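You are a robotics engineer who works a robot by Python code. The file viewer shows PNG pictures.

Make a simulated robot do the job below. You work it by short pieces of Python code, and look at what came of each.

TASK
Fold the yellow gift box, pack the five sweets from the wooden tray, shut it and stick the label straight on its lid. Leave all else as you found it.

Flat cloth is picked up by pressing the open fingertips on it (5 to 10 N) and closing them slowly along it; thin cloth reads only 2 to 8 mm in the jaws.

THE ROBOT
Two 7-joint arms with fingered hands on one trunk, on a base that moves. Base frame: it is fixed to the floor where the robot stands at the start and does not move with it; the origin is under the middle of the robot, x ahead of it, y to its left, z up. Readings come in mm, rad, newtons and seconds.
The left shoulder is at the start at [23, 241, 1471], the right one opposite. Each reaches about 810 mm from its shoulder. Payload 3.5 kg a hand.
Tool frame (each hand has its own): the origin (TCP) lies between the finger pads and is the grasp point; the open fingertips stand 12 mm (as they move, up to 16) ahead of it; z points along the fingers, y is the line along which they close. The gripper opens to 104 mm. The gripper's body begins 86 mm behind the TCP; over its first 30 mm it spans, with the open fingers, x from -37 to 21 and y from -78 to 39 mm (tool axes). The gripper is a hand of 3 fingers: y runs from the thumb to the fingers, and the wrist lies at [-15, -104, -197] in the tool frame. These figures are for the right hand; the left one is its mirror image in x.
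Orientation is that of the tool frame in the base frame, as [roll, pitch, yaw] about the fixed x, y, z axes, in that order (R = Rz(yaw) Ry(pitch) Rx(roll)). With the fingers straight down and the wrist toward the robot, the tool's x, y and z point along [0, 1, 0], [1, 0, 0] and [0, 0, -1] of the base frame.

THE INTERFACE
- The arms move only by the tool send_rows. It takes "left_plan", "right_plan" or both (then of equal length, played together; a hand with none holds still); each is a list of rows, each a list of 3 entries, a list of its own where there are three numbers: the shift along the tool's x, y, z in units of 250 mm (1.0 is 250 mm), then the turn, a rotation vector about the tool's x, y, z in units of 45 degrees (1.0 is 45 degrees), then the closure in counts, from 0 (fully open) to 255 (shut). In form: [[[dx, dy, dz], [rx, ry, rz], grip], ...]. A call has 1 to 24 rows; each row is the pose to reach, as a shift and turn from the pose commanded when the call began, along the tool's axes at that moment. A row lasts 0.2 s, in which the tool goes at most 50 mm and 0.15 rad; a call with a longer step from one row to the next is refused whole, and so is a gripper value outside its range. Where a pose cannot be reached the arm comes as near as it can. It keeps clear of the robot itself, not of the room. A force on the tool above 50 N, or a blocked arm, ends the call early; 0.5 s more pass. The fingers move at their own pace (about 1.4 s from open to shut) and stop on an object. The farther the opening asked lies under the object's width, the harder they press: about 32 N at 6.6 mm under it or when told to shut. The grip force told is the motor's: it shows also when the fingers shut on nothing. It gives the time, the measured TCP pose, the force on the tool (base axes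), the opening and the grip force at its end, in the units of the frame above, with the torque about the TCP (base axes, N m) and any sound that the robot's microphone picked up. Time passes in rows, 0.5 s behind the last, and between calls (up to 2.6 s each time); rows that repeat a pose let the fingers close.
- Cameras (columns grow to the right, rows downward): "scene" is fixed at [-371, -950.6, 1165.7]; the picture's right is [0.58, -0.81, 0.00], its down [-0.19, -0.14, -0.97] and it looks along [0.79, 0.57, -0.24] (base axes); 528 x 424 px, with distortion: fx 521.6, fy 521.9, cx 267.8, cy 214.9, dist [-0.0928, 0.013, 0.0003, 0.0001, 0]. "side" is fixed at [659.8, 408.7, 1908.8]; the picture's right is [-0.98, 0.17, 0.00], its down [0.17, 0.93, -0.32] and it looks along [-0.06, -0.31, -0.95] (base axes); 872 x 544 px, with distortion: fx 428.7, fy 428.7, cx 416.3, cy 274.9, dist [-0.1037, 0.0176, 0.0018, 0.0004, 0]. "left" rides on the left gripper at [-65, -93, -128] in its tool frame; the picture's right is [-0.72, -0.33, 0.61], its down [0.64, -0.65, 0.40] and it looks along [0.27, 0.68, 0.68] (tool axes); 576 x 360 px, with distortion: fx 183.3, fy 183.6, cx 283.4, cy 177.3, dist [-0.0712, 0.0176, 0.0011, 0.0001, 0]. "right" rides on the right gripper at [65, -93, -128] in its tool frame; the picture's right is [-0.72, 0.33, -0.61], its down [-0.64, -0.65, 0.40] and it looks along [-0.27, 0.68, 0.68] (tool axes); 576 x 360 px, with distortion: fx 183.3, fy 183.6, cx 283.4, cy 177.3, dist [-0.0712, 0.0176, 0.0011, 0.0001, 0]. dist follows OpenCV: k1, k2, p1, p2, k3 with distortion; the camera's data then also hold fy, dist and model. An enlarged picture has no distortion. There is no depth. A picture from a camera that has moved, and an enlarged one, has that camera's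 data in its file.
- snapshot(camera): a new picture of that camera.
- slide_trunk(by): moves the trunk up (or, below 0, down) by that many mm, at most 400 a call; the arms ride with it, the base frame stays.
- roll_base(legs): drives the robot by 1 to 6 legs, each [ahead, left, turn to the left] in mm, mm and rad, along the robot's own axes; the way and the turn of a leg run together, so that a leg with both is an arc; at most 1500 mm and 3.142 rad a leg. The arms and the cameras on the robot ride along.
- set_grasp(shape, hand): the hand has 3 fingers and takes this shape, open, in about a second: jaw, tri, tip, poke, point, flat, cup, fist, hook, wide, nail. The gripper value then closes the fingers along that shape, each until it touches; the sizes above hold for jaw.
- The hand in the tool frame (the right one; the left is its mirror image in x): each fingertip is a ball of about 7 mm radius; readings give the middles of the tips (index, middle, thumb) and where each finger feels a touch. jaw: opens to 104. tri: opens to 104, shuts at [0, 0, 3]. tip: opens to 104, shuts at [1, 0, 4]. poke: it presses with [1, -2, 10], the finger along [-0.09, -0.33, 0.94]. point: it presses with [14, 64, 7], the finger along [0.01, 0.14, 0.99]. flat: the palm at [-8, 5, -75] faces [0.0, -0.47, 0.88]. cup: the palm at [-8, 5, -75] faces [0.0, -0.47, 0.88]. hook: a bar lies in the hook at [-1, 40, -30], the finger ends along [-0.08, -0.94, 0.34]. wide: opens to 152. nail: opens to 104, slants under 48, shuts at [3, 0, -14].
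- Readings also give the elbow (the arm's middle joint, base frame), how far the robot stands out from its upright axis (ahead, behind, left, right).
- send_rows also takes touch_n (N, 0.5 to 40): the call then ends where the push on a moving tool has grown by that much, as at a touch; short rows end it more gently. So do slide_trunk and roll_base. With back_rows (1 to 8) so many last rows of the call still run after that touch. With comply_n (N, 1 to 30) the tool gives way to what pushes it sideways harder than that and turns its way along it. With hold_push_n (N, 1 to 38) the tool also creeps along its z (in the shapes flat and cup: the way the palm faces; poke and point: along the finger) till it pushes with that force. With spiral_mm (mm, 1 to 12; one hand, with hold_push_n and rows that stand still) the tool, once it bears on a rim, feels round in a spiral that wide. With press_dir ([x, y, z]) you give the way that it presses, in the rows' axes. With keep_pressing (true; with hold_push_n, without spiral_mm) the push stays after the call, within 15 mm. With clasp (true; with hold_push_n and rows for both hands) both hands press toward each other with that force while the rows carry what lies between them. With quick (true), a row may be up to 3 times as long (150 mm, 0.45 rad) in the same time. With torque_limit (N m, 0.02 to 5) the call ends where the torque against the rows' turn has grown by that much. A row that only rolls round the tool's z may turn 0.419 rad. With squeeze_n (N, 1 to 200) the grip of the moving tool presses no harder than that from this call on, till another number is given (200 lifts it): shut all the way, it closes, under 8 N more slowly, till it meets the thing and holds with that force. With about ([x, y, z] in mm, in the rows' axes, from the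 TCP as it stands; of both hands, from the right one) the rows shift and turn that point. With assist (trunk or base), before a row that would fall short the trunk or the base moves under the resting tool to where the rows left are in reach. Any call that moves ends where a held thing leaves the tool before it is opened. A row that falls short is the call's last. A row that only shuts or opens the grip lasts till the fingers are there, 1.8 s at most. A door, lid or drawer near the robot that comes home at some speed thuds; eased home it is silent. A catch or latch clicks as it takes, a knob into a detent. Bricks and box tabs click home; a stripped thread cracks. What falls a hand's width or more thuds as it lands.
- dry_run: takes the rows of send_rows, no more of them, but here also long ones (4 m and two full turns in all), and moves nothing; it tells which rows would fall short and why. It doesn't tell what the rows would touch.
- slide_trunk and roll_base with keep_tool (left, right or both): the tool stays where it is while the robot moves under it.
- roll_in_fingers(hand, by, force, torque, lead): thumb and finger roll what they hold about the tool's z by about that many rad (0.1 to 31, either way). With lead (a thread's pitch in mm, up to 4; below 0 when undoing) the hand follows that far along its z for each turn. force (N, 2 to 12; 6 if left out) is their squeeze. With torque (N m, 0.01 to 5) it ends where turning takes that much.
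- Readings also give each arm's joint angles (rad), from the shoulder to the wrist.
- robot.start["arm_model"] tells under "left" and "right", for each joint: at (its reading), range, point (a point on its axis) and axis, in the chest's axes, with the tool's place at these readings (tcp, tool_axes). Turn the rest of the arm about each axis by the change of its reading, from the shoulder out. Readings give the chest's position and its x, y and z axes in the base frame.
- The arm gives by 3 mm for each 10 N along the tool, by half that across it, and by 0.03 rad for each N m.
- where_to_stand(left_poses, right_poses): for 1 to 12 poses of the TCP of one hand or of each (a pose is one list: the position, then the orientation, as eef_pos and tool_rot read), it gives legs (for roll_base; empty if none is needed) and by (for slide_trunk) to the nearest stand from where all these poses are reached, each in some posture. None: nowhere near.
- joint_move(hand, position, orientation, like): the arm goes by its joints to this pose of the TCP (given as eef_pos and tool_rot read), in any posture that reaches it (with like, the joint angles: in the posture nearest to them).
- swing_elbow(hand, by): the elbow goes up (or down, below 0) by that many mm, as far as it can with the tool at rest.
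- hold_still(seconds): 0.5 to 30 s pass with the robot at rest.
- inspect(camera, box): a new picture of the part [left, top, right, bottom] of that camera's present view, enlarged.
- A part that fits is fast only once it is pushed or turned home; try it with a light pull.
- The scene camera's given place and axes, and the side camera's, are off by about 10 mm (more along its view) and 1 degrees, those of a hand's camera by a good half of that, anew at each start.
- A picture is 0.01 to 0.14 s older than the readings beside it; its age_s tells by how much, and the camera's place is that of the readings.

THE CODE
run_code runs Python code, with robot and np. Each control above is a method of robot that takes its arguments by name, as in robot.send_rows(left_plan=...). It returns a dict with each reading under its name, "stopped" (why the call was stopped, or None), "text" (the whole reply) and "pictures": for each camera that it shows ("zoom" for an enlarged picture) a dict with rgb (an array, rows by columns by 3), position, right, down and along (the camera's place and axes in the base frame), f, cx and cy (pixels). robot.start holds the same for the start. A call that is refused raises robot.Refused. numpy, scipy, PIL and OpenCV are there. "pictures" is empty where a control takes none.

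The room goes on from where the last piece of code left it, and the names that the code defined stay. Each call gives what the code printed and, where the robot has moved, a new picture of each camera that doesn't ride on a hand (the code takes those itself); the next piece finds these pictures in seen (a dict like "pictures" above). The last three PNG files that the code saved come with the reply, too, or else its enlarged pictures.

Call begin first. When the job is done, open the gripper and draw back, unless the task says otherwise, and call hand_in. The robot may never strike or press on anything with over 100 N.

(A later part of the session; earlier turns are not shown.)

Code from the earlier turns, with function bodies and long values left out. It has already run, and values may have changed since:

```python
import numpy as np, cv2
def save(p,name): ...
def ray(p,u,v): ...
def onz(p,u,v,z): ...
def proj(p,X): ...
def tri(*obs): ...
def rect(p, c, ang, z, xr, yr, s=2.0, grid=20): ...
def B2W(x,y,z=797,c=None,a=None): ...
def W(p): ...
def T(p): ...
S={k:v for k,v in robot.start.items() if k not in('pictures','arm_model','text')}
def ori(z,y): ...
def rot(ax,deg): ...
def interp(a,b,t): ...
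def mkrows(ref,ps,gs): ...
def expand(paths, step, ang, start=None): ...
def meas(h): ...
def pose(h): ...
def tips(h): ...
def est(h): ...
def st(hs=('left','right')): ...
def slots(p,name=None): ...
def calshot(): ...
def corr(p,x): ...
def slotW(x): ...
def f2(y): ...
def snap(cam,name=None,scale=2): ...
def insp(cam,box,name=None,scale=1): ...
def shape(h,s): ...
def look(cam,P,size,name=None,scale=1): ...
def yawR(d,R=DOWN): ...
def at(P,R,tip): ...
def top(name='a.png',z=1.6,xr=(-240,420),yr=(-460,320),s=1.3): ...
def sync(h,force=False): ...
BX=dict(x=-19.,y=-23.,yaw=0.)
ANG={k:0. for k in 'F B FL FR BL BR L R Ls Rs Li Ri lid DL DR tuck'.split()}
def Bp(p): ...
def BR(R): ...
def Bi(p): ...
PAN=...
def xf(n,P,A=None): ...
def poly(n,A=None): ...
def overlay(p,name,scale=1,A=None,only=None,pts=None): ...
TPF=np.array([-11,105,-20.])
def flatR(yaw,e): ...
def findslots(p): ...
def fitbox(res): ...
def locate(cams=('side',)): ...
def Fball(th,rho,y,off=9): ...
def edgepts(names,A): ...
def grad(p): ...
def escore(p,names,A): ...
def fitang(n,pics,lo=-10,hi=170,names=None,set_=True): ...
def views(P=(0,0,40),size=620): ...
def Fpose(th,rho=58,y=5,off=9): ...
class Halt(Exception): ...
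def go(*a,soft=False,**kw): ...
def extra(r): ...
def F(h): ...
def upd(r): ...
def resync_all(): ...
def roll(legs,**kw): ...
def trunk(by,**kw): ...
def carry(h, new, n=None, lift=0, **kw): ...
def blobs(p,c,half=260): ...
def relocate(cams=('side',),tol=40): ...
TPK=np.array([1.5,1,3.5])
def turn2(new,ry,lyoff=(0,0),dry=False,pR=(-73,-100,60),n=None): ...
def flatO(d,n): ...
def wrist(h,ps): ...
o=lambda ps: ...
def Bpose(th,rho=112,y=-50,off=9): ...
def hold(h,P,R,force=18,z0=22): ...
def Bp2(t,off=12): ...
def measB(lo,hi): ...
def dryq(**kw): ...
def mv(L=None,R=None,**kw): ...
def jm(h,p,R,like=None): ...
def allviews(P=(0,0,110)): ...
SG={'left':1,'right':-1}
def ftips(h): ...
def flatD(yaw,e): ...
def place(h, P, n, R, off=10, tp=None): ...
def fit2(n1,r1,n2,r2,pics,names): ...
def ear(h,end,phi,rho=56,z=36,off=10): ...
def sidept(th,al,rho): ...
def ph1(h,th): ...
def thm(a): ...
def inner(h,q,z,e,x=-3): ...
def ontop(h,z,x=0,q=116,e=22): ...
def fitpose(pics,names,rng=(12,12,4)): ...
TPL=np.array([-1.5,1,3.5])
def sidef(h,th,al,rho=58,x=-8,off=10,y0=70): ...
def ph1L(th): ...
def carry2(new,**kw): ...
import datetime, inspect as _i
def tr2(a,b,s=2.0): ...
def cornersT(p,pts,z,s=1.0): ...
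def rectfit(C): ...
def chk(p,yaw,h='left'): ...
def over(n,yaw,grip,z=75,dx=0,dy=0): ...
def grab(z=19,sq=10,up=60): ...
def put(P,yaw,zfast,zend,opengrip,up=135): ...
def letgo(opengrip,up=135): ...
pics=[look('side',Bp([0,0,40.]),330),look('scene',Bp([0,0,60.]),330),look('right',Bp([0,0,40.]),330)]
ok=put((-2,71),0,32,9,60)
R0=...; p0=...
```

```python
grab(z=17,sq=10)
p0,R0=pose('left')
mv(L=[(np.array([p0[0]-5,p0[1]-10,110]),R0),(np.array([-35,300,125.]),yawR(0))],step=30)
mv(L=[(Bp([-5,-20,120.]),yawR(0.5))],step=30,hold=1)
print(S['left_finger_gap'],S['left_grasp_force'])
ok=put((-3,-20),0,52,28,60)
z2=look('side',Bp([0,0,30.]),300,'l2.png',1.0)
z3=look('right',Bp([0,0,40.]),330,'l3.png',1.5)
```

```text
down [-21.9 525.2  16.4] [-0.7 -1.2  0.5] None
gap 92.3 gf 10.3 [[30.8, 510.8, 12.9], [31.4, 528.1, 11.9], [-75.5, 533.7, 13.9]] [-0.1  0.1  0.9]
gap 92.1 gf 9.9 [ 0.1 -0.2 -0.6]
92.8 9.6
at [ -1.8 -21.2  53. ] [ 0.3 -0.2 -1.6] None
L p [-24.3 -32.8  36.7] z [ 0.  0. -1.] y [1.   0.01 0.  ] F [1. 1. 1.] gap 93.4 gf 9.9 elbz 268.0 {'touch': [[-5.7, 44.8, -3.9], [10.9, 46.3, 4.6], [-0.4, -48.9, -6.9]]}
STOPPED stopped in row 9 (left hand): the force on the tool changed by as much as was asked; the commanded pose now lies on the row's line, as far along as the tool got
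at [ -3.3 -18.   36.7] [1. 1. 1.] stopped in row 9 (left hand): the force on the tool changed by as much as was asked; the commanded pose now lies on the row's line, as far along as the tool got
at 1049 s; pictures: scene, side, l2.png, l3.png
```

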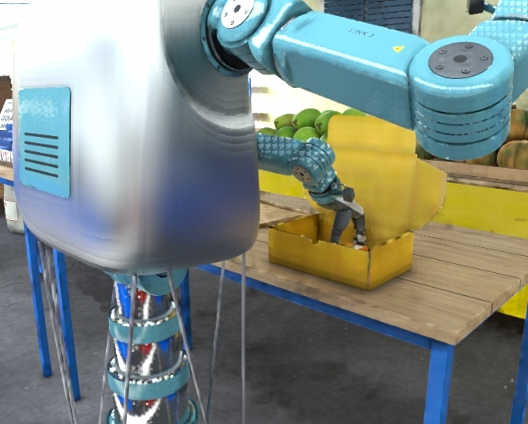

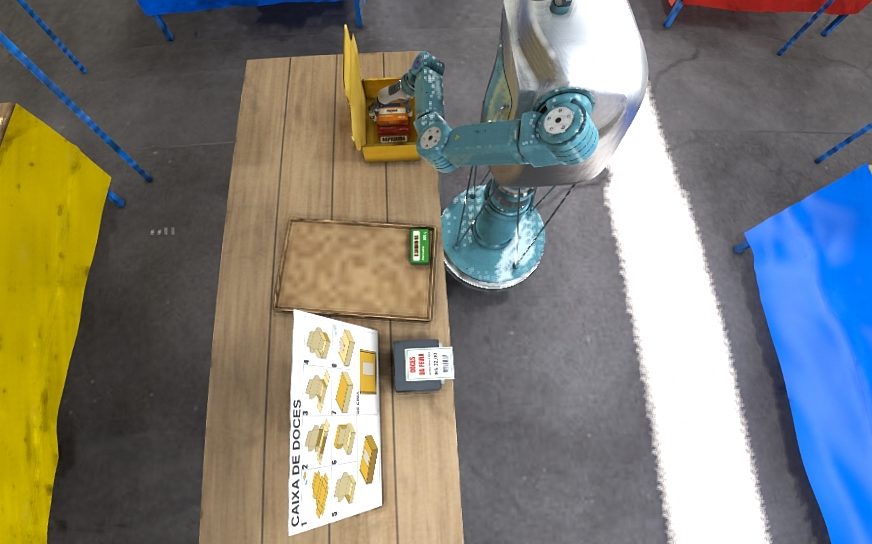

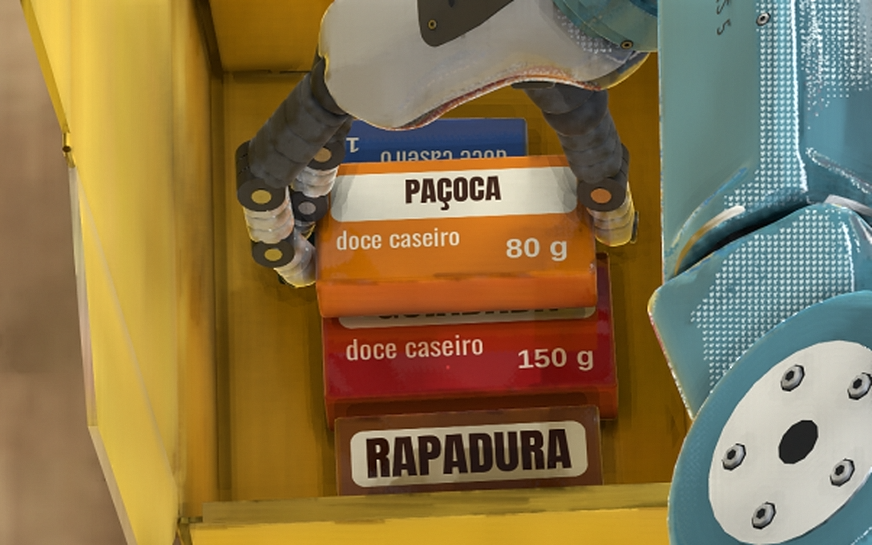

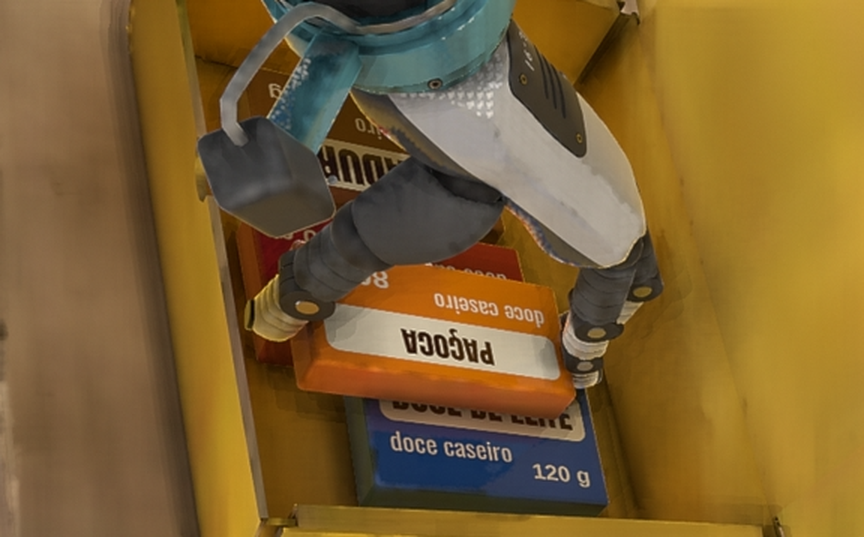

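```python
letgo(76,up=130)
mv(L=[(np.array([-50,300,130.]),yawR(-3),76)],step=40)
shape('left','jaw')
z2=look('side',Bp([0,0,30.]),400,'l3.png',1.0)
go(L=[(None,None,75)],hold=2,quiet=True)
ft=np.array(S['left_fingertips']); print(ft,S['left_finger_gap'])
Rg=yawR(-3); th=ft[2]
Pg=at(np.array([-124.,403,40]),Rg,th); print(Pg)
mv(L=[(np.array([Pg[0],Pg[1],110]),Rg),(Pg,Rg)],hold=2)
print(np.round(tips('left'),1))
z1=look('left',np.array([-115,403,20.]),110,'l1.png',1.5)
```

```text
gap 106.7 [0.2 0.1 0.6]
[[ -5.7  43.9   3.5]
 [ 10.6  44.7   3.7]
 [ -0.5 -45.6   2.9]] 74.3
[-78.4 401.1  42.9]
[[ -35.4  394.3   40.3]
 [ -34.2  411.2   40. ]
 [-123.   404.6   40.8]]
at 1065 s; pictures: scene, side, l3.png, l1.png
```

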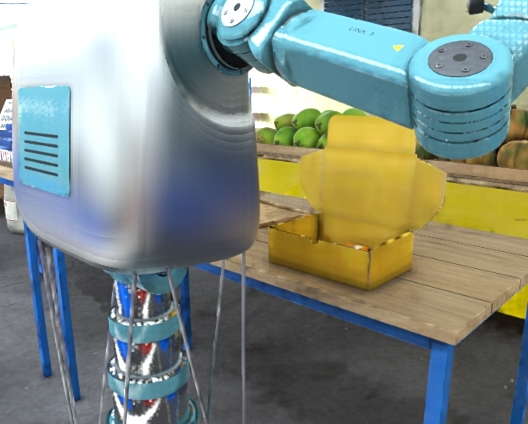

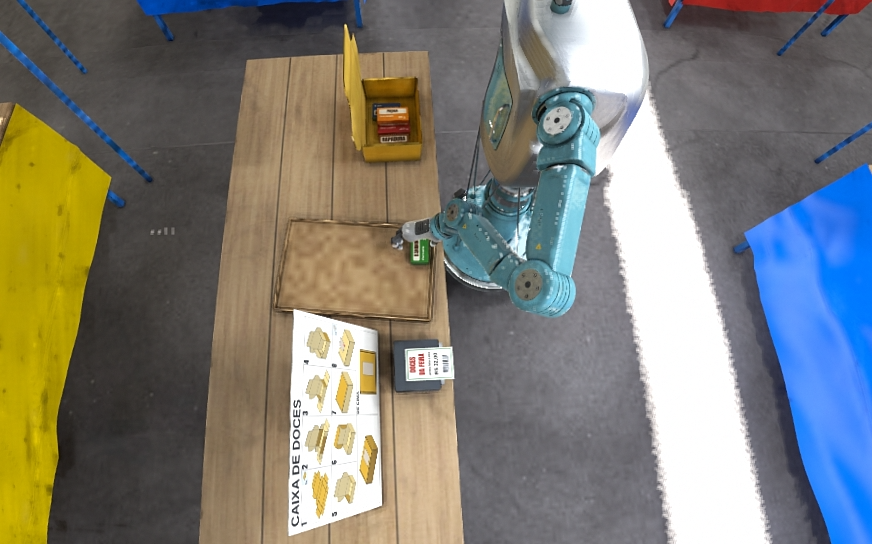

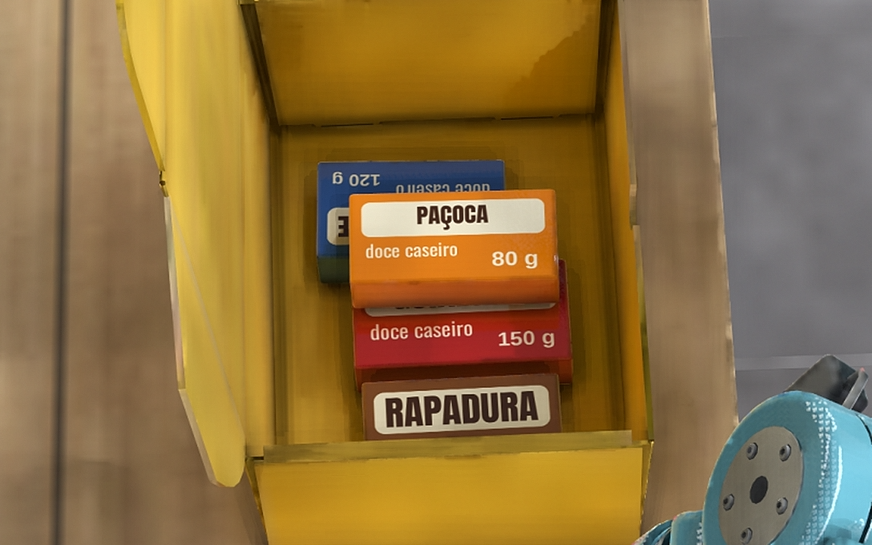

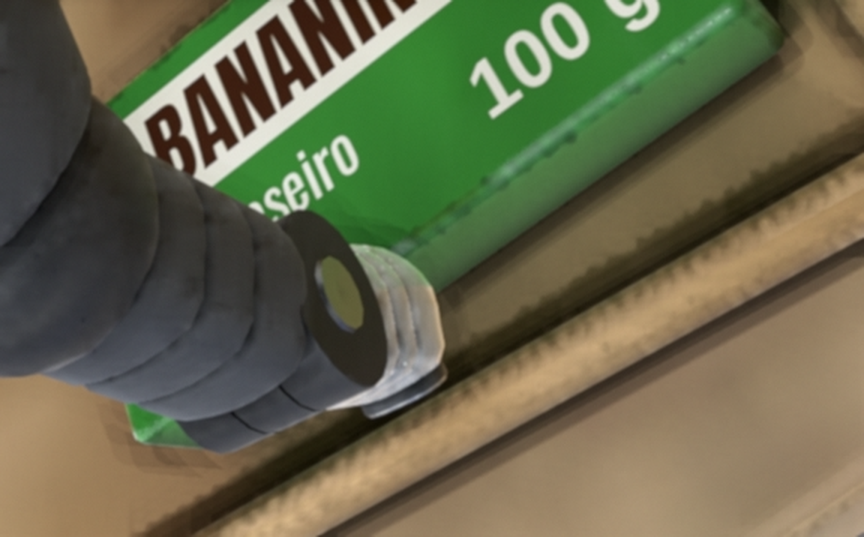

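```python
p0,R0=pose('left')
go(L=[(p0+np.array([0.5,-1.5,-14]),R0)],step=7,quiet=True)
go(L=[(p0+np.array([0.5,-1.5,-25]),R0)],step=1.5,touch_n=2,quiet=True)
print(np.round(tips('left'),1),F('left'),S['stopped'])
z1=look('left',np.array([-115,403,15.]),110,'l1.png',1.2)
p0,R0=pose('left')
go(L=[(p0+np.array([4,0,0.8]),R0),(p0+np.array([16,0,0.]),R0)],step=2.5,touch_n=5,quiet=True)
print(np.round(tips('left'),1),F('left'),S['stopped'])
z1=look('left',np.array([-100,403,15.]),150,'l2.png',1.2)
```

```text
L p [-77.7 400.5  25.2] z [-0.    0.01 -1.  ] y [ 1.   -0.05 -0.  ] F [-0.6 -1.  -0.2] gap 73.6 gf 0.1 elbz 366.0 {'touch': [None, None, [-3.8, -50.2, 10.9]]}
STOPPED stopped in row 4 (left hand): the force on the tool changed by as much as was asked; the commanded pose now lies on the row's line, as far along as the tool got
[[ -34.2  392.5   21.6]
 [ -33.   409.3   21.3]
 [-122.3  403.4   22.3]] [-0.6 -1.  -0.2] stopped in row 4 (left hand): the force on the tool changed by as much as was asked; the commanded pose now lies on the row's line, as far along as the tool got
[[ -18.3  391.4   21.5]
 [ -17.   408.2   21.3]
 [-106.4  402.4   22.1]] [ 0.  -0.3  0.3] None
at 1074 s; pictures: scene, side, l1.png, l2.png
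```

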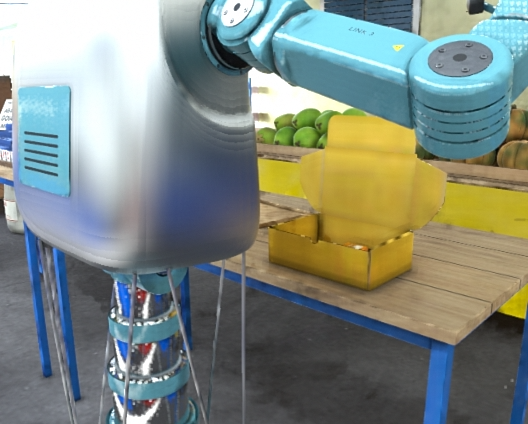

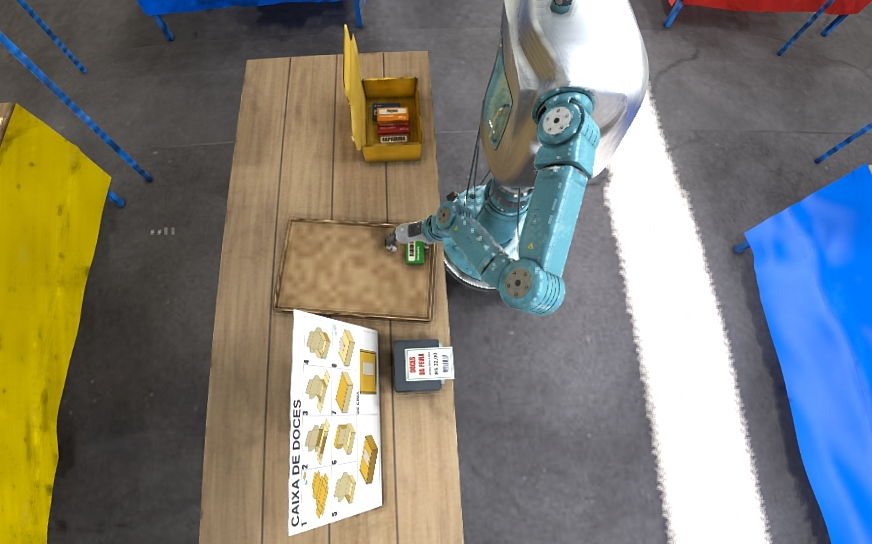

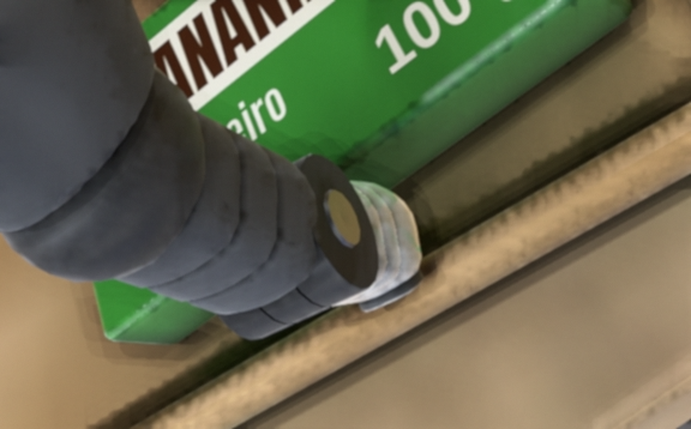

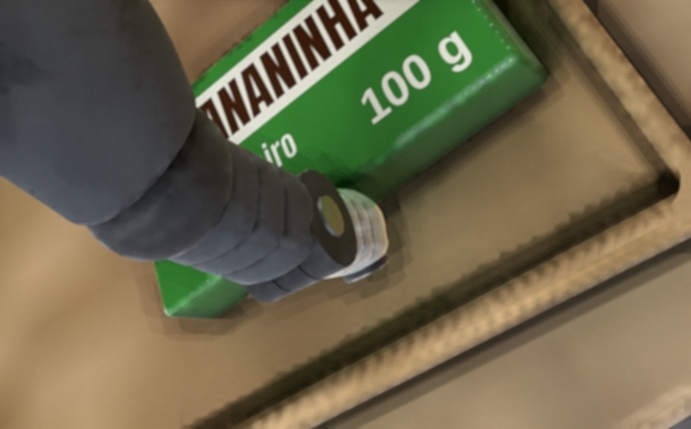

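```python
p0,R0=pose('left')
go(L=[(p0+np.array([-4,0,0]),R0)],quiet=True)
grab(z=18.0,sq=10)
z1=snap('left','l1.png',1.2)
p0,R0=pose('left')
mv(L=[(np.array([p0[0]+5,p0[1]-10,110]),R0),(np.array([-30,300,130.]),yawR(-80))],step=30)
mv(L=[(Bp([0,52,125.]),yawR(-89.5))],step=30,hold=2)
st()
z3=look('right',Bp([0,40,70.]),330,'l3.png',1.5)
z2=look('side',Bp([0,30,70.]),300,'l2.png',1.0)
```

```text
down [-62.9 399.   17.3] [-0.3 -0.3 -0.7] None
gap 38.3 gf 9.9 [[-45.7, 391.6, 12.8], [-43.2, 408.7, 14.3], [-101.7, 401.8, 14.3]] [0.  0.  0.1]
gap 37.9 gf 10.0 [-0.1 -0.4 -1.1]
L p [-20.9  37.5 127.6] z [-0.   -0.01 -1.  ] y [ 0.01 -1.    0.01] F [ 0.4 -0.4 -0.9] gap 37.4 gf 9.5 elbz 370.0 {'touch': [[-6.3, 13.7, 4.1], [9.5, 13.2, 4.5], [-1.3, -34.5, 3.4]]}
R p [-110.5 -328.3  328.9] z [-0.  0. -1.] y [ 0.71  0.71 -0.  ] F [-0.1 -0.4 -0.1] gap 97.3 gf 0.0 elbz 361.0
at 1093 s; pictures: scene, side, l1.png, l3.png, l2.png
```

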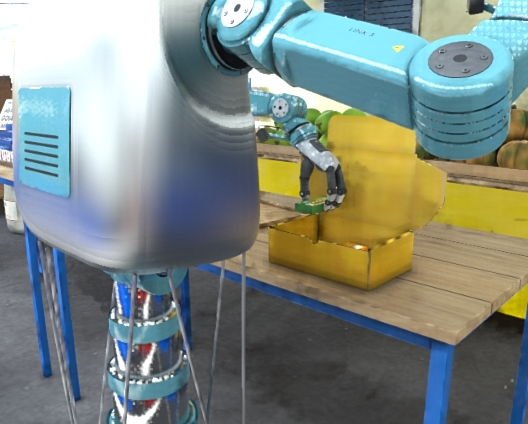

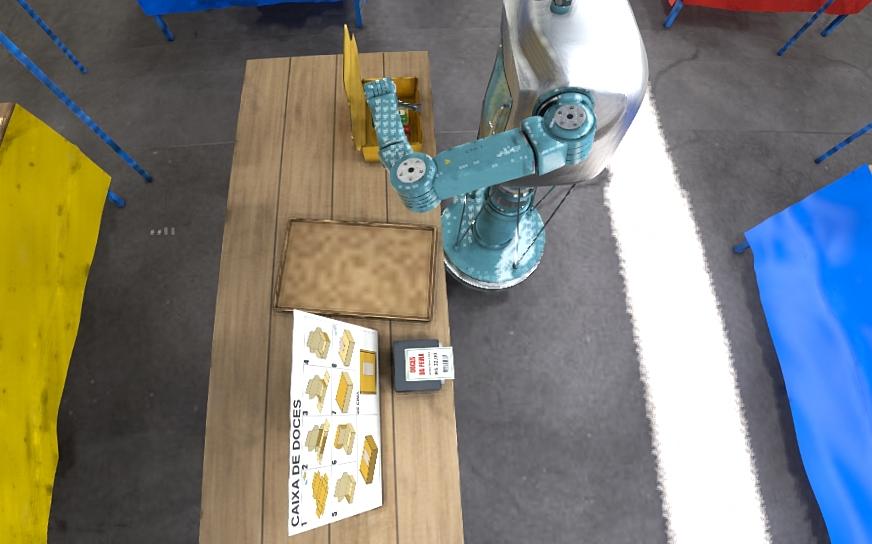

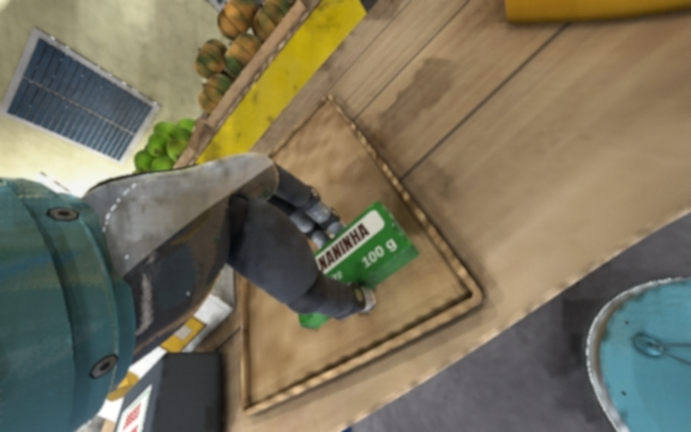

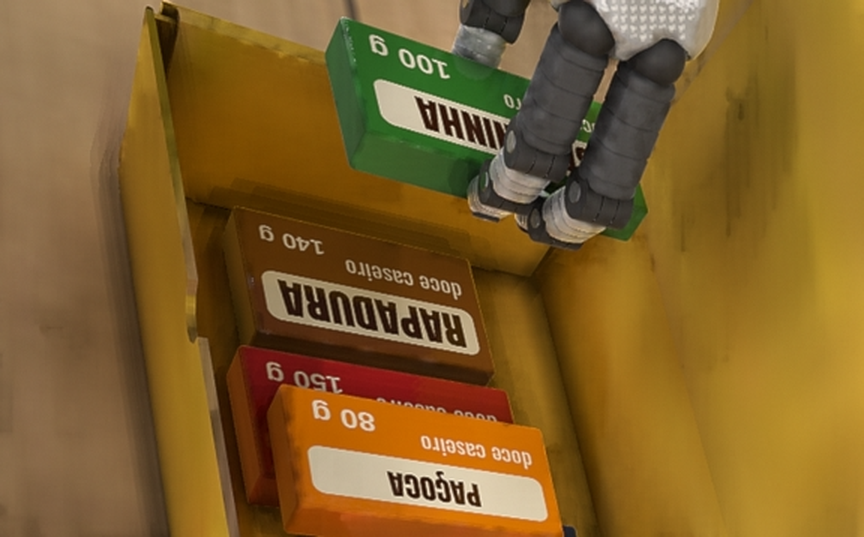

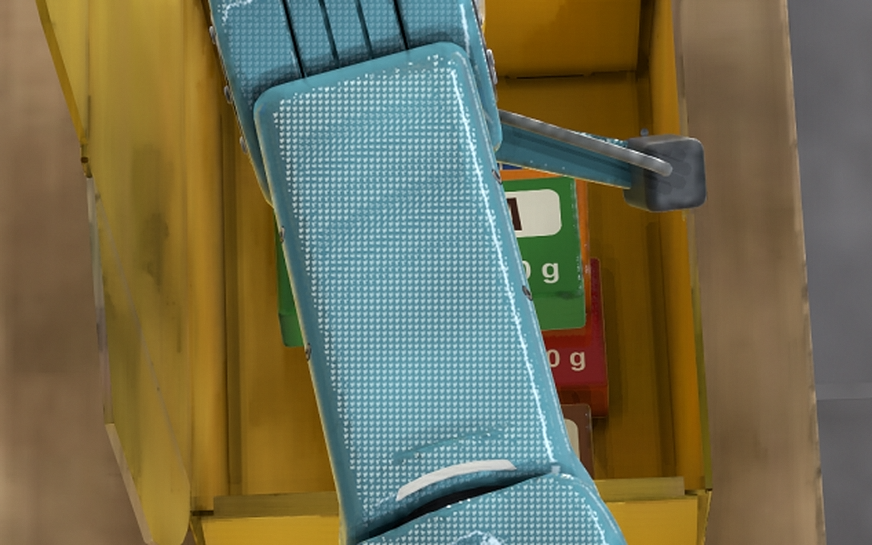

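```python
ok=put((0,51),-90,54,28,60)
z3=look('right',Bp([0,40,40.]),300,'l3.png',1.5)
if ok and Bi(meas('left')[0])[2]<43:
    print(S['left_finger_gap'])
    letgo(122,up=135)
    mv(L=[(Bp([-70,260,150.]),yawR(-45),122)],step=40)
    z2=look('side',Bp([0,0,30.]),400,'l2.png',1.0)
    z1=look('right',Bp([0,0,40.]),380,'l1.png',1.5)
```

```text
at [-0.1 52.8 55.2] [ 1.1  0.4 -1.3] None
L p [-21.9  36.   36.1] z [-0. -0. -1.] y [ 0.01 -1.    0.  ] F [-0.   0.3 -0.8] gap 39.3 gf 9.9 elbz 318.0 {'touch': [[-5.7, 12.6, 4.1], [11.0, 13.8, 4.2], [0.3, -34.2, 3.0]]}
STOPPED stopped in row 10 (left hand): the force on the tool changed by as much as was asked; the commanded pose now lies on the row's line, as far along as the tool got
at [-0.3 50.8 36.1] [-0.   0.3 -0.8] stopped in row 10 (left hand): the force on the tool changed by as much as was asked; the commanded pose now lies on the row's line, as far along as the tool got
39.3
gap 56.8 [ 0.   0.4 -0.2]
at 1113 s; pictures: scene, side, l3.png, l2.png, l1.png
```

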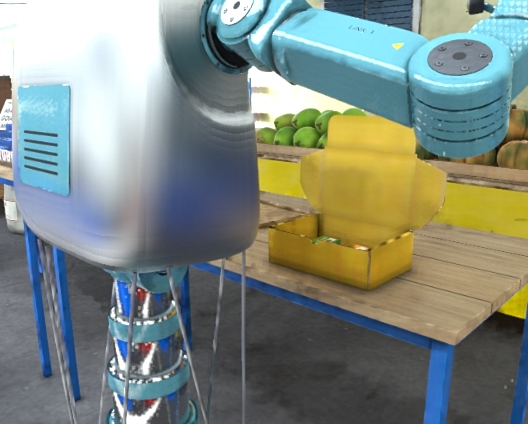

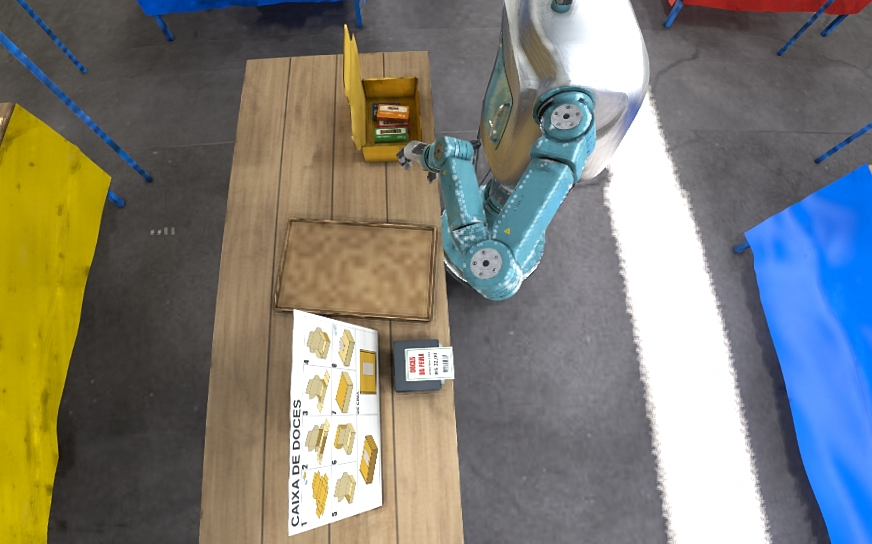

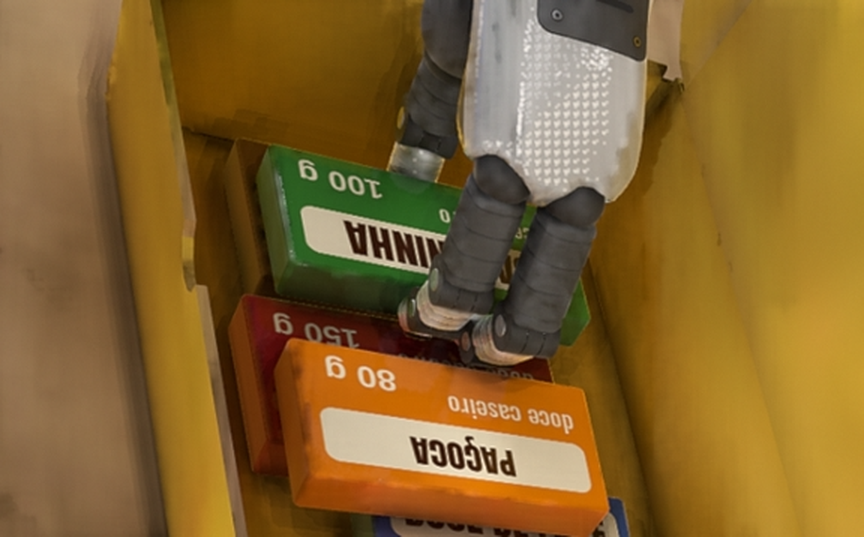

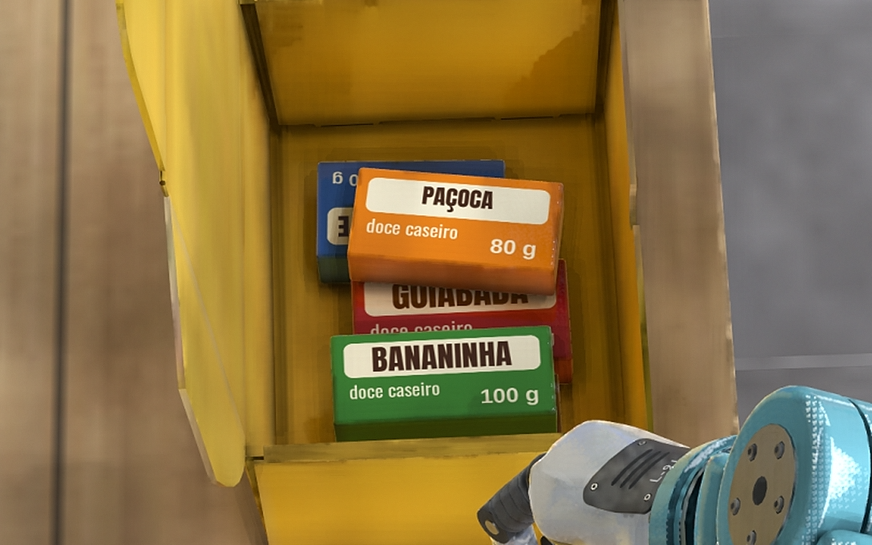

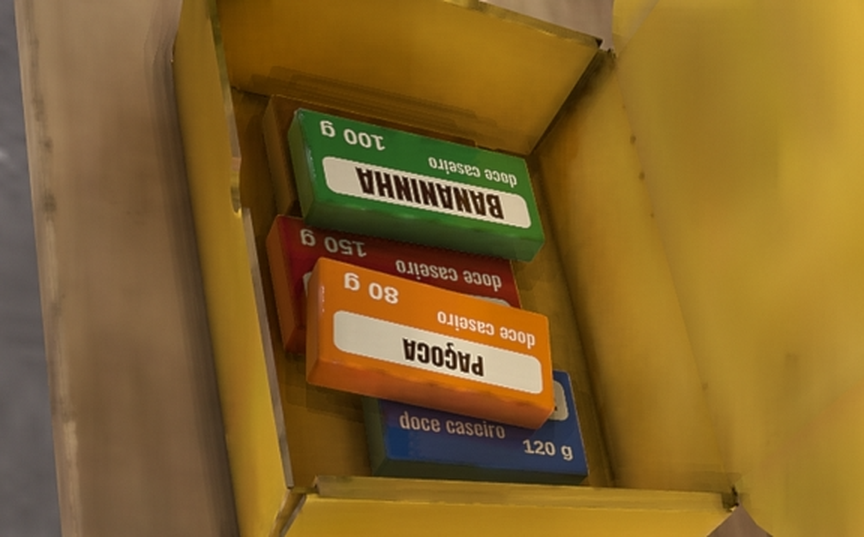

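```python
mv(L=[(Bp([-70,330,210.]),yawR(-40),122)],R=[(np.array([-90,-190,300.]),yawR(30))],step=40)
roll([[0,-130,0.008]])
st(); print(T(S['chest position']),S['left_joint angles'],S['right_joint angles'])
print(TPF,TPK,TPL,SG)
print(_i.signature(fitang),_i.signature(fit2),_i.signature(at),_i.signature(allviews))
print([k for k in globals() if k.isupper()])
pics=[look('side',Bp([30,0,120.]),520),look('scene',Bp([50,0,160.]),420),look('right',Bp([50,0,120.]),500),look('left',Bp([50,0,120.]),500)]
fitpose(pics,['L','R','F','base'],(6,6,2))
print(BX)
overlay(pics[1],'o1.png',1.8); overlay(pics[2],'o2.png',1.5); overlay(pics[3],'o3.png',1.5)
```

```text
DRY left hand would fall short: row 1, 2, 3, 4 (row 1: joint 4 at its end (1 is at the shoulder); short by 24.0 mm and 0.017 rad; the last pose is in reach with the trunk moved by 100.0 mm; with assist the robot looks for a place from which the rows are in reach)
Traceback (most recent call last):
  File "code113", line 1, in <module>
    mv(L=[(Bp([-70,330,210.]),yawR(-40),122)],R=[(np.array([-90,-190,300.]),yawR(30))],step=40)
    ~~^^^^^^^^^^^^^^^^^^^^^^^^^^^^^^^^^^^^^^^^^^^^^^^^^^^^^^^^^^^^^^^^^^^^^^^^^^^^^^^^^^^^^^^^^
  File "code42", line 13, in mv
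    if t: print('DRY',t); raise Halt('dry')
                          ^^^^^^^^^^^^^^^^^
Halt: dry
at 1115 s; pictures: scene, side
```

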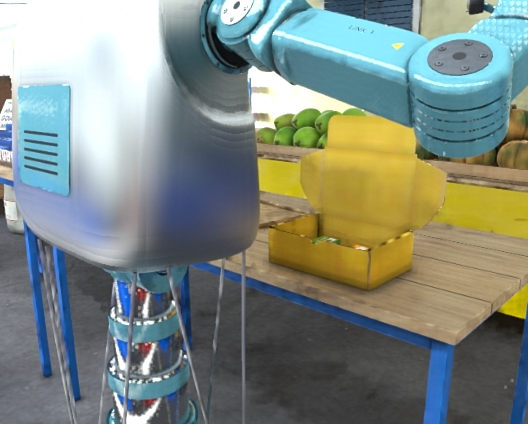

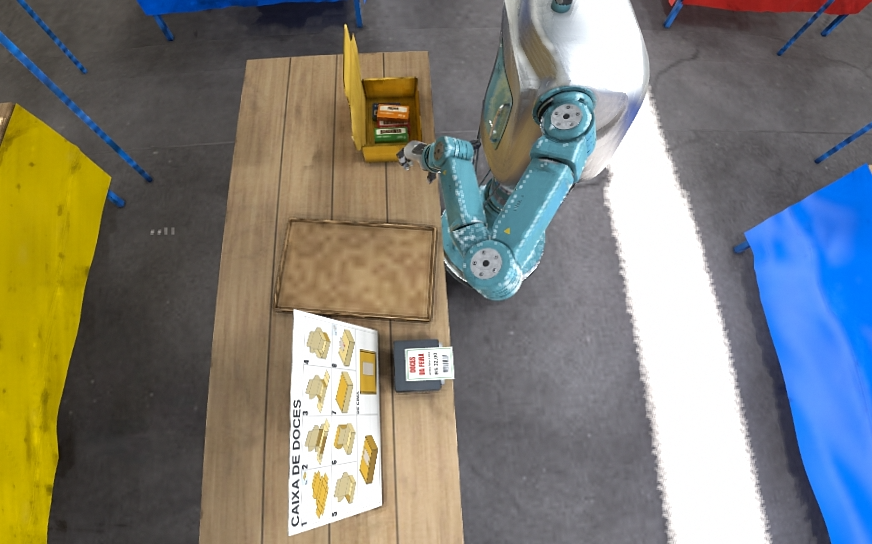

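```python
mv(L=[(Bp([-20,370,170.]),yawR(-50),122)],step=40)
mv(R=[(np.array([-70,-160,290.]),yawR(35))],step=40)
roll([[0,-130,0.008]])
st(); print(T(S['chest position']),S['left_joint angles'],S['right_joint angles'])
print(TPF,TPK,TPL,SG)
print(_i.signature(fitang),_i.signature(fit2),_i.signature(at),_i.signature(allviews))
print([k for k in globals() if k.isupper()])
pics=[look('side',Bp([30,0,120.]),520),look('scene',Bp([50,0,160.]),420),look('right',Bp([50,0,120.]),500),look('left',Bp([50,0,120.]),500)]
fitpose(pics,['L','R','F','base'],(6,6,2))
print(BX)
overlay(pics[1],'o1.png',1.8); overlay(pics[2],'o2.png',1.5); overlay(pics[3],'o3.png',1.5)
```

```text
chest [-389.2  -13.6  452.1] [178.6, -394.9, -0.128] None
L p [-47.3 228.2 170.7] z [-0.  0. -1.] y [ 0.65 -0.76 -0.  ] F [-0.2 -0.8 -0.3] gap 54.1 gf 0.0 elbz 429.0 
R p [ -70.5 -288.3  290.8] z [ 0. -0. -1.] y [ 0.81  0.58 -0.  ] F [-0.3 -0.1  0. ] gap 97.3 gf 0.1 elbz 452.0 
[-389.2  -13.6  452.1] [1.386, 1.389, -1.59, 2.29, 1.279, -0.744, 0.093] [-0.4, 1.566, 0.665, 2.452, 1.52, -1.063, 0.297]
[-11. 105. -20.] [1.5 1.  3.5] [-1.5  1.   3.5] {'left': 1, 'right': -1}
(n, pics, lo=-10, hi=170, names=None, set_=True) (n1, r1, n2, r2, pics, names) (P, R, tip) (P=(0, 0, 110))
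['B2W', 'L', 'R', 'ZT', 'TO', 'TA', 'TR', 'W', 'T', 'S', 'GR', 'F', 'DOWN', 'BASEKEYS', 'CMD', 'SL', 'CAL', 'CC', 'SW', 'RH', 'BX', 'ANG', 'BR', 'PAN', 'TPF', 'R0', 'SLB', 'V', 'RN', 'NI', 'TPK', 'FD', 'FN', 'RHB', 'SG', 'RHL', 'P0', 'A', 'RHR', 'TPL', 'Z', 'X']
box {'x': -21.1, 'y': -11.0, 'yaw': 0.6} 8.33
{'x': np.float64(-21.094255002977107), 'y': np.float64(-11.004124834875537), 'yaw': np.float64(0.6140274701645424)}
at 1127 s; pictures: scene, side, o1.png, o2.png, o3.png
```

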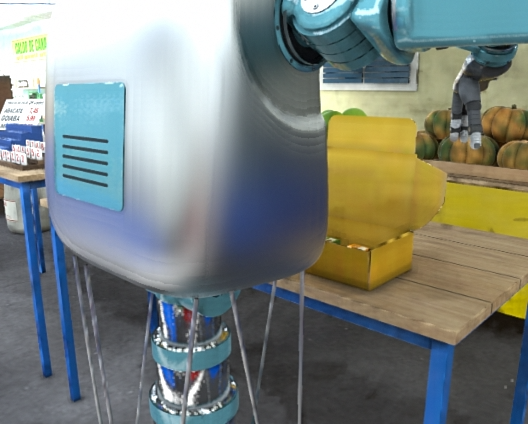

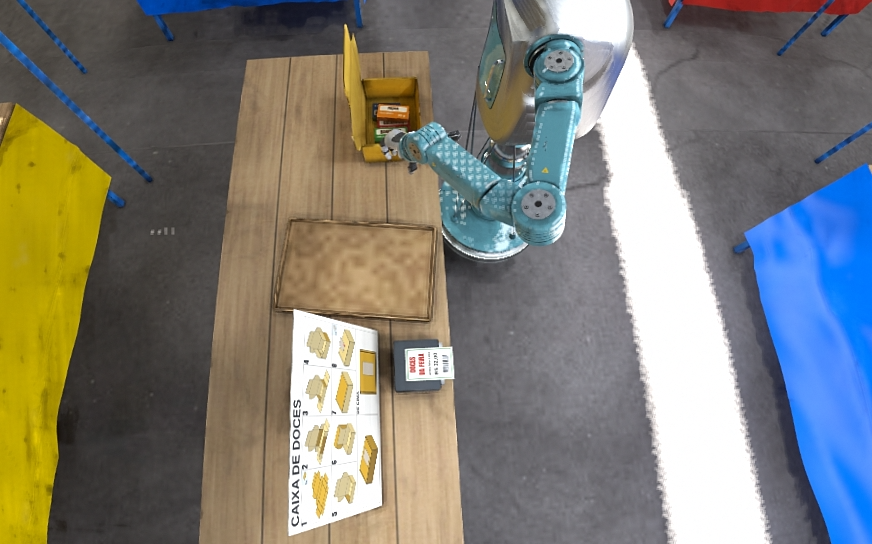

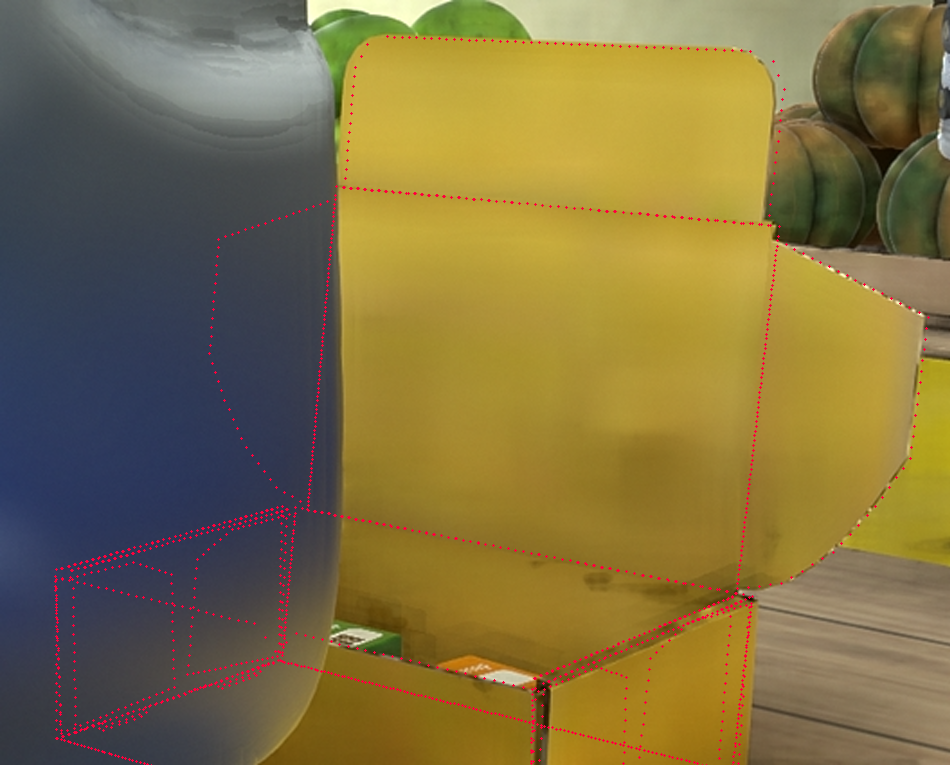

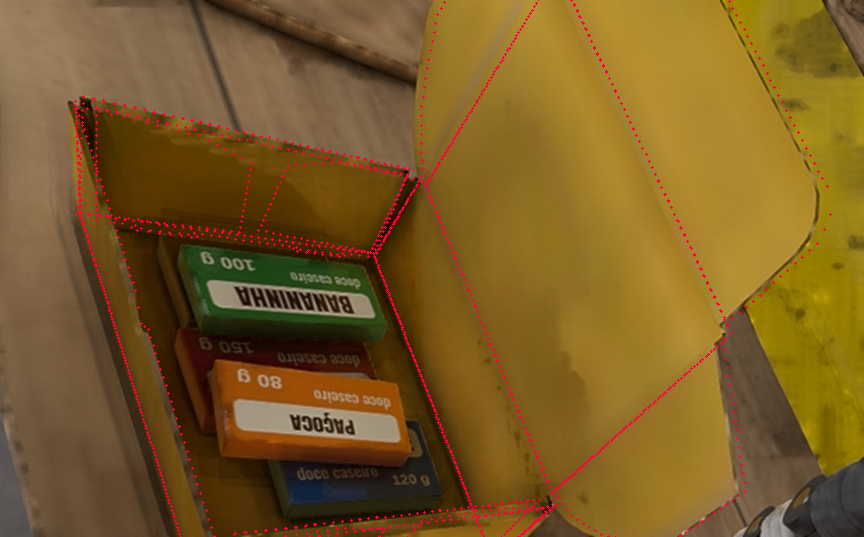

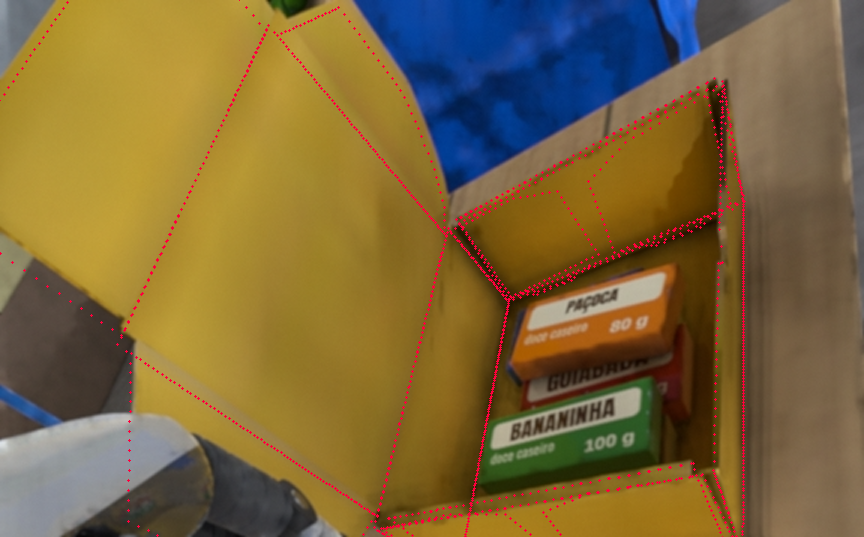

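```python
print(type(PAN))
for k in ['B','lid','DL','tuck','F']:
    print(k,PAN[k])
BX['y']=-14.0
for it in range(2):
    fit2('B',np.arange(82,92,1.),'lid',np.arange(-6,8,1.),pics,['lid','DL','DR','B'])
    fitang('tuck',pics,-10,15,['tuck'])
print(ANG)
overlay(pics[1],'o1.png',1.8); overlay(pics[0],'o2.png',1.3); overlay(pics[3],'o3.png',1.5)
```

```text
<class 'dict'>
B ('base', (82, 0), (0, -1, 0), [(82, -122.5), (160, -122.5), (160, 122.5), (82, 122.5)])
lid ('B', (160, 0), (0, -1, 0), [(160, -115), (318, -115), (318, 115), (160, 115)])
DL ('lid', (0, 115), (1, 0, 0), [(162, 115), (168, 135), (185, 156), (207, 172), (229, 184), (287, 184), (312, 115)])
tuck ('lid', (318, 0), (0, -1, 0), [(318, -110), (375, -110), (386, -104), (390, -93), (390, 93), (386, 104), (375, 110), (318, 110)])
F ('base', (-82, 0), (0, 1, 0), [(-82, -122.5), (-159, -122.5), (-159, -11), (-149, 0), (-159, 11), (-159, 122.5), (-82, 122.5)])
Traceback (most recent call last):
  File "code115", line 6, in <module>
    fit2('B',np.arange(82,92,1.),'lid',np.arange(-6,8,1.),pics,['lid','DL','DR','B'])
    ~~~~^^^^^^^^^^^^^^^^^^^^^^^^^^^^^^^^^^^^^^^^^^^^^^^^^^^^^^^^^^^^^^^^^^^^^^^^^^^^^
  File "code52", line 4, in fit2
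    for a in np.arange(*r1,1.0):
             ~~~~~~~~~^^^^^^^^^
TypeError: arange() takes from 0 to 4 positional arguments but 11 were given
at 1127 s; pictures: none, as the robot has not moved
```

```python
for it in range(2):
    fit2('B',(82,92),'lid',(-6,8),pics,['lid','DL','DR','B'])
    fitang('tuck',pics,-10,15,['tuck'])
print(ANG)
overlay(pics[1],'o1.png',1.8); overlay(pics[0],'o2.png',1.3); overlay(pics[3],'o3.png',1.5)
```

```text
B lid [(6.22, 88.0, -3.0), (6.22, 87.0, -1.5), (6.17, 86.0, 0.0)]
tuck = 1.0 score 10.03 next (np.float64(7.0), np.float64(6.66)) per pic [-1.  3.  3.  2.]
B lid [(6.22, 88.0, -3.0), (6.22, 87.0, -1.5), (6.17, 86.0, 0.0)]
tuck = 1.0 score 10.03 next (np.float64(7.0), np.float64(6.66)) per pic [-1.  3.  3.  2.]
{'F': 87.0, 'B': 88.0, 'FL': 91.5, 'FR': 93.0, 'BL': 91.5, 'BR': 93.0, 'L': 90, 'R': 90, 'Ls': 90, 'Rs': 90, 'Li': 90, 'Ri': 90, 'lid': -3.0, 'DL': 0.0, 'DR': 0.0, 'tuck': 1.0}
at 1127 s; pictures: o1.png, o2.png, o3.png
```

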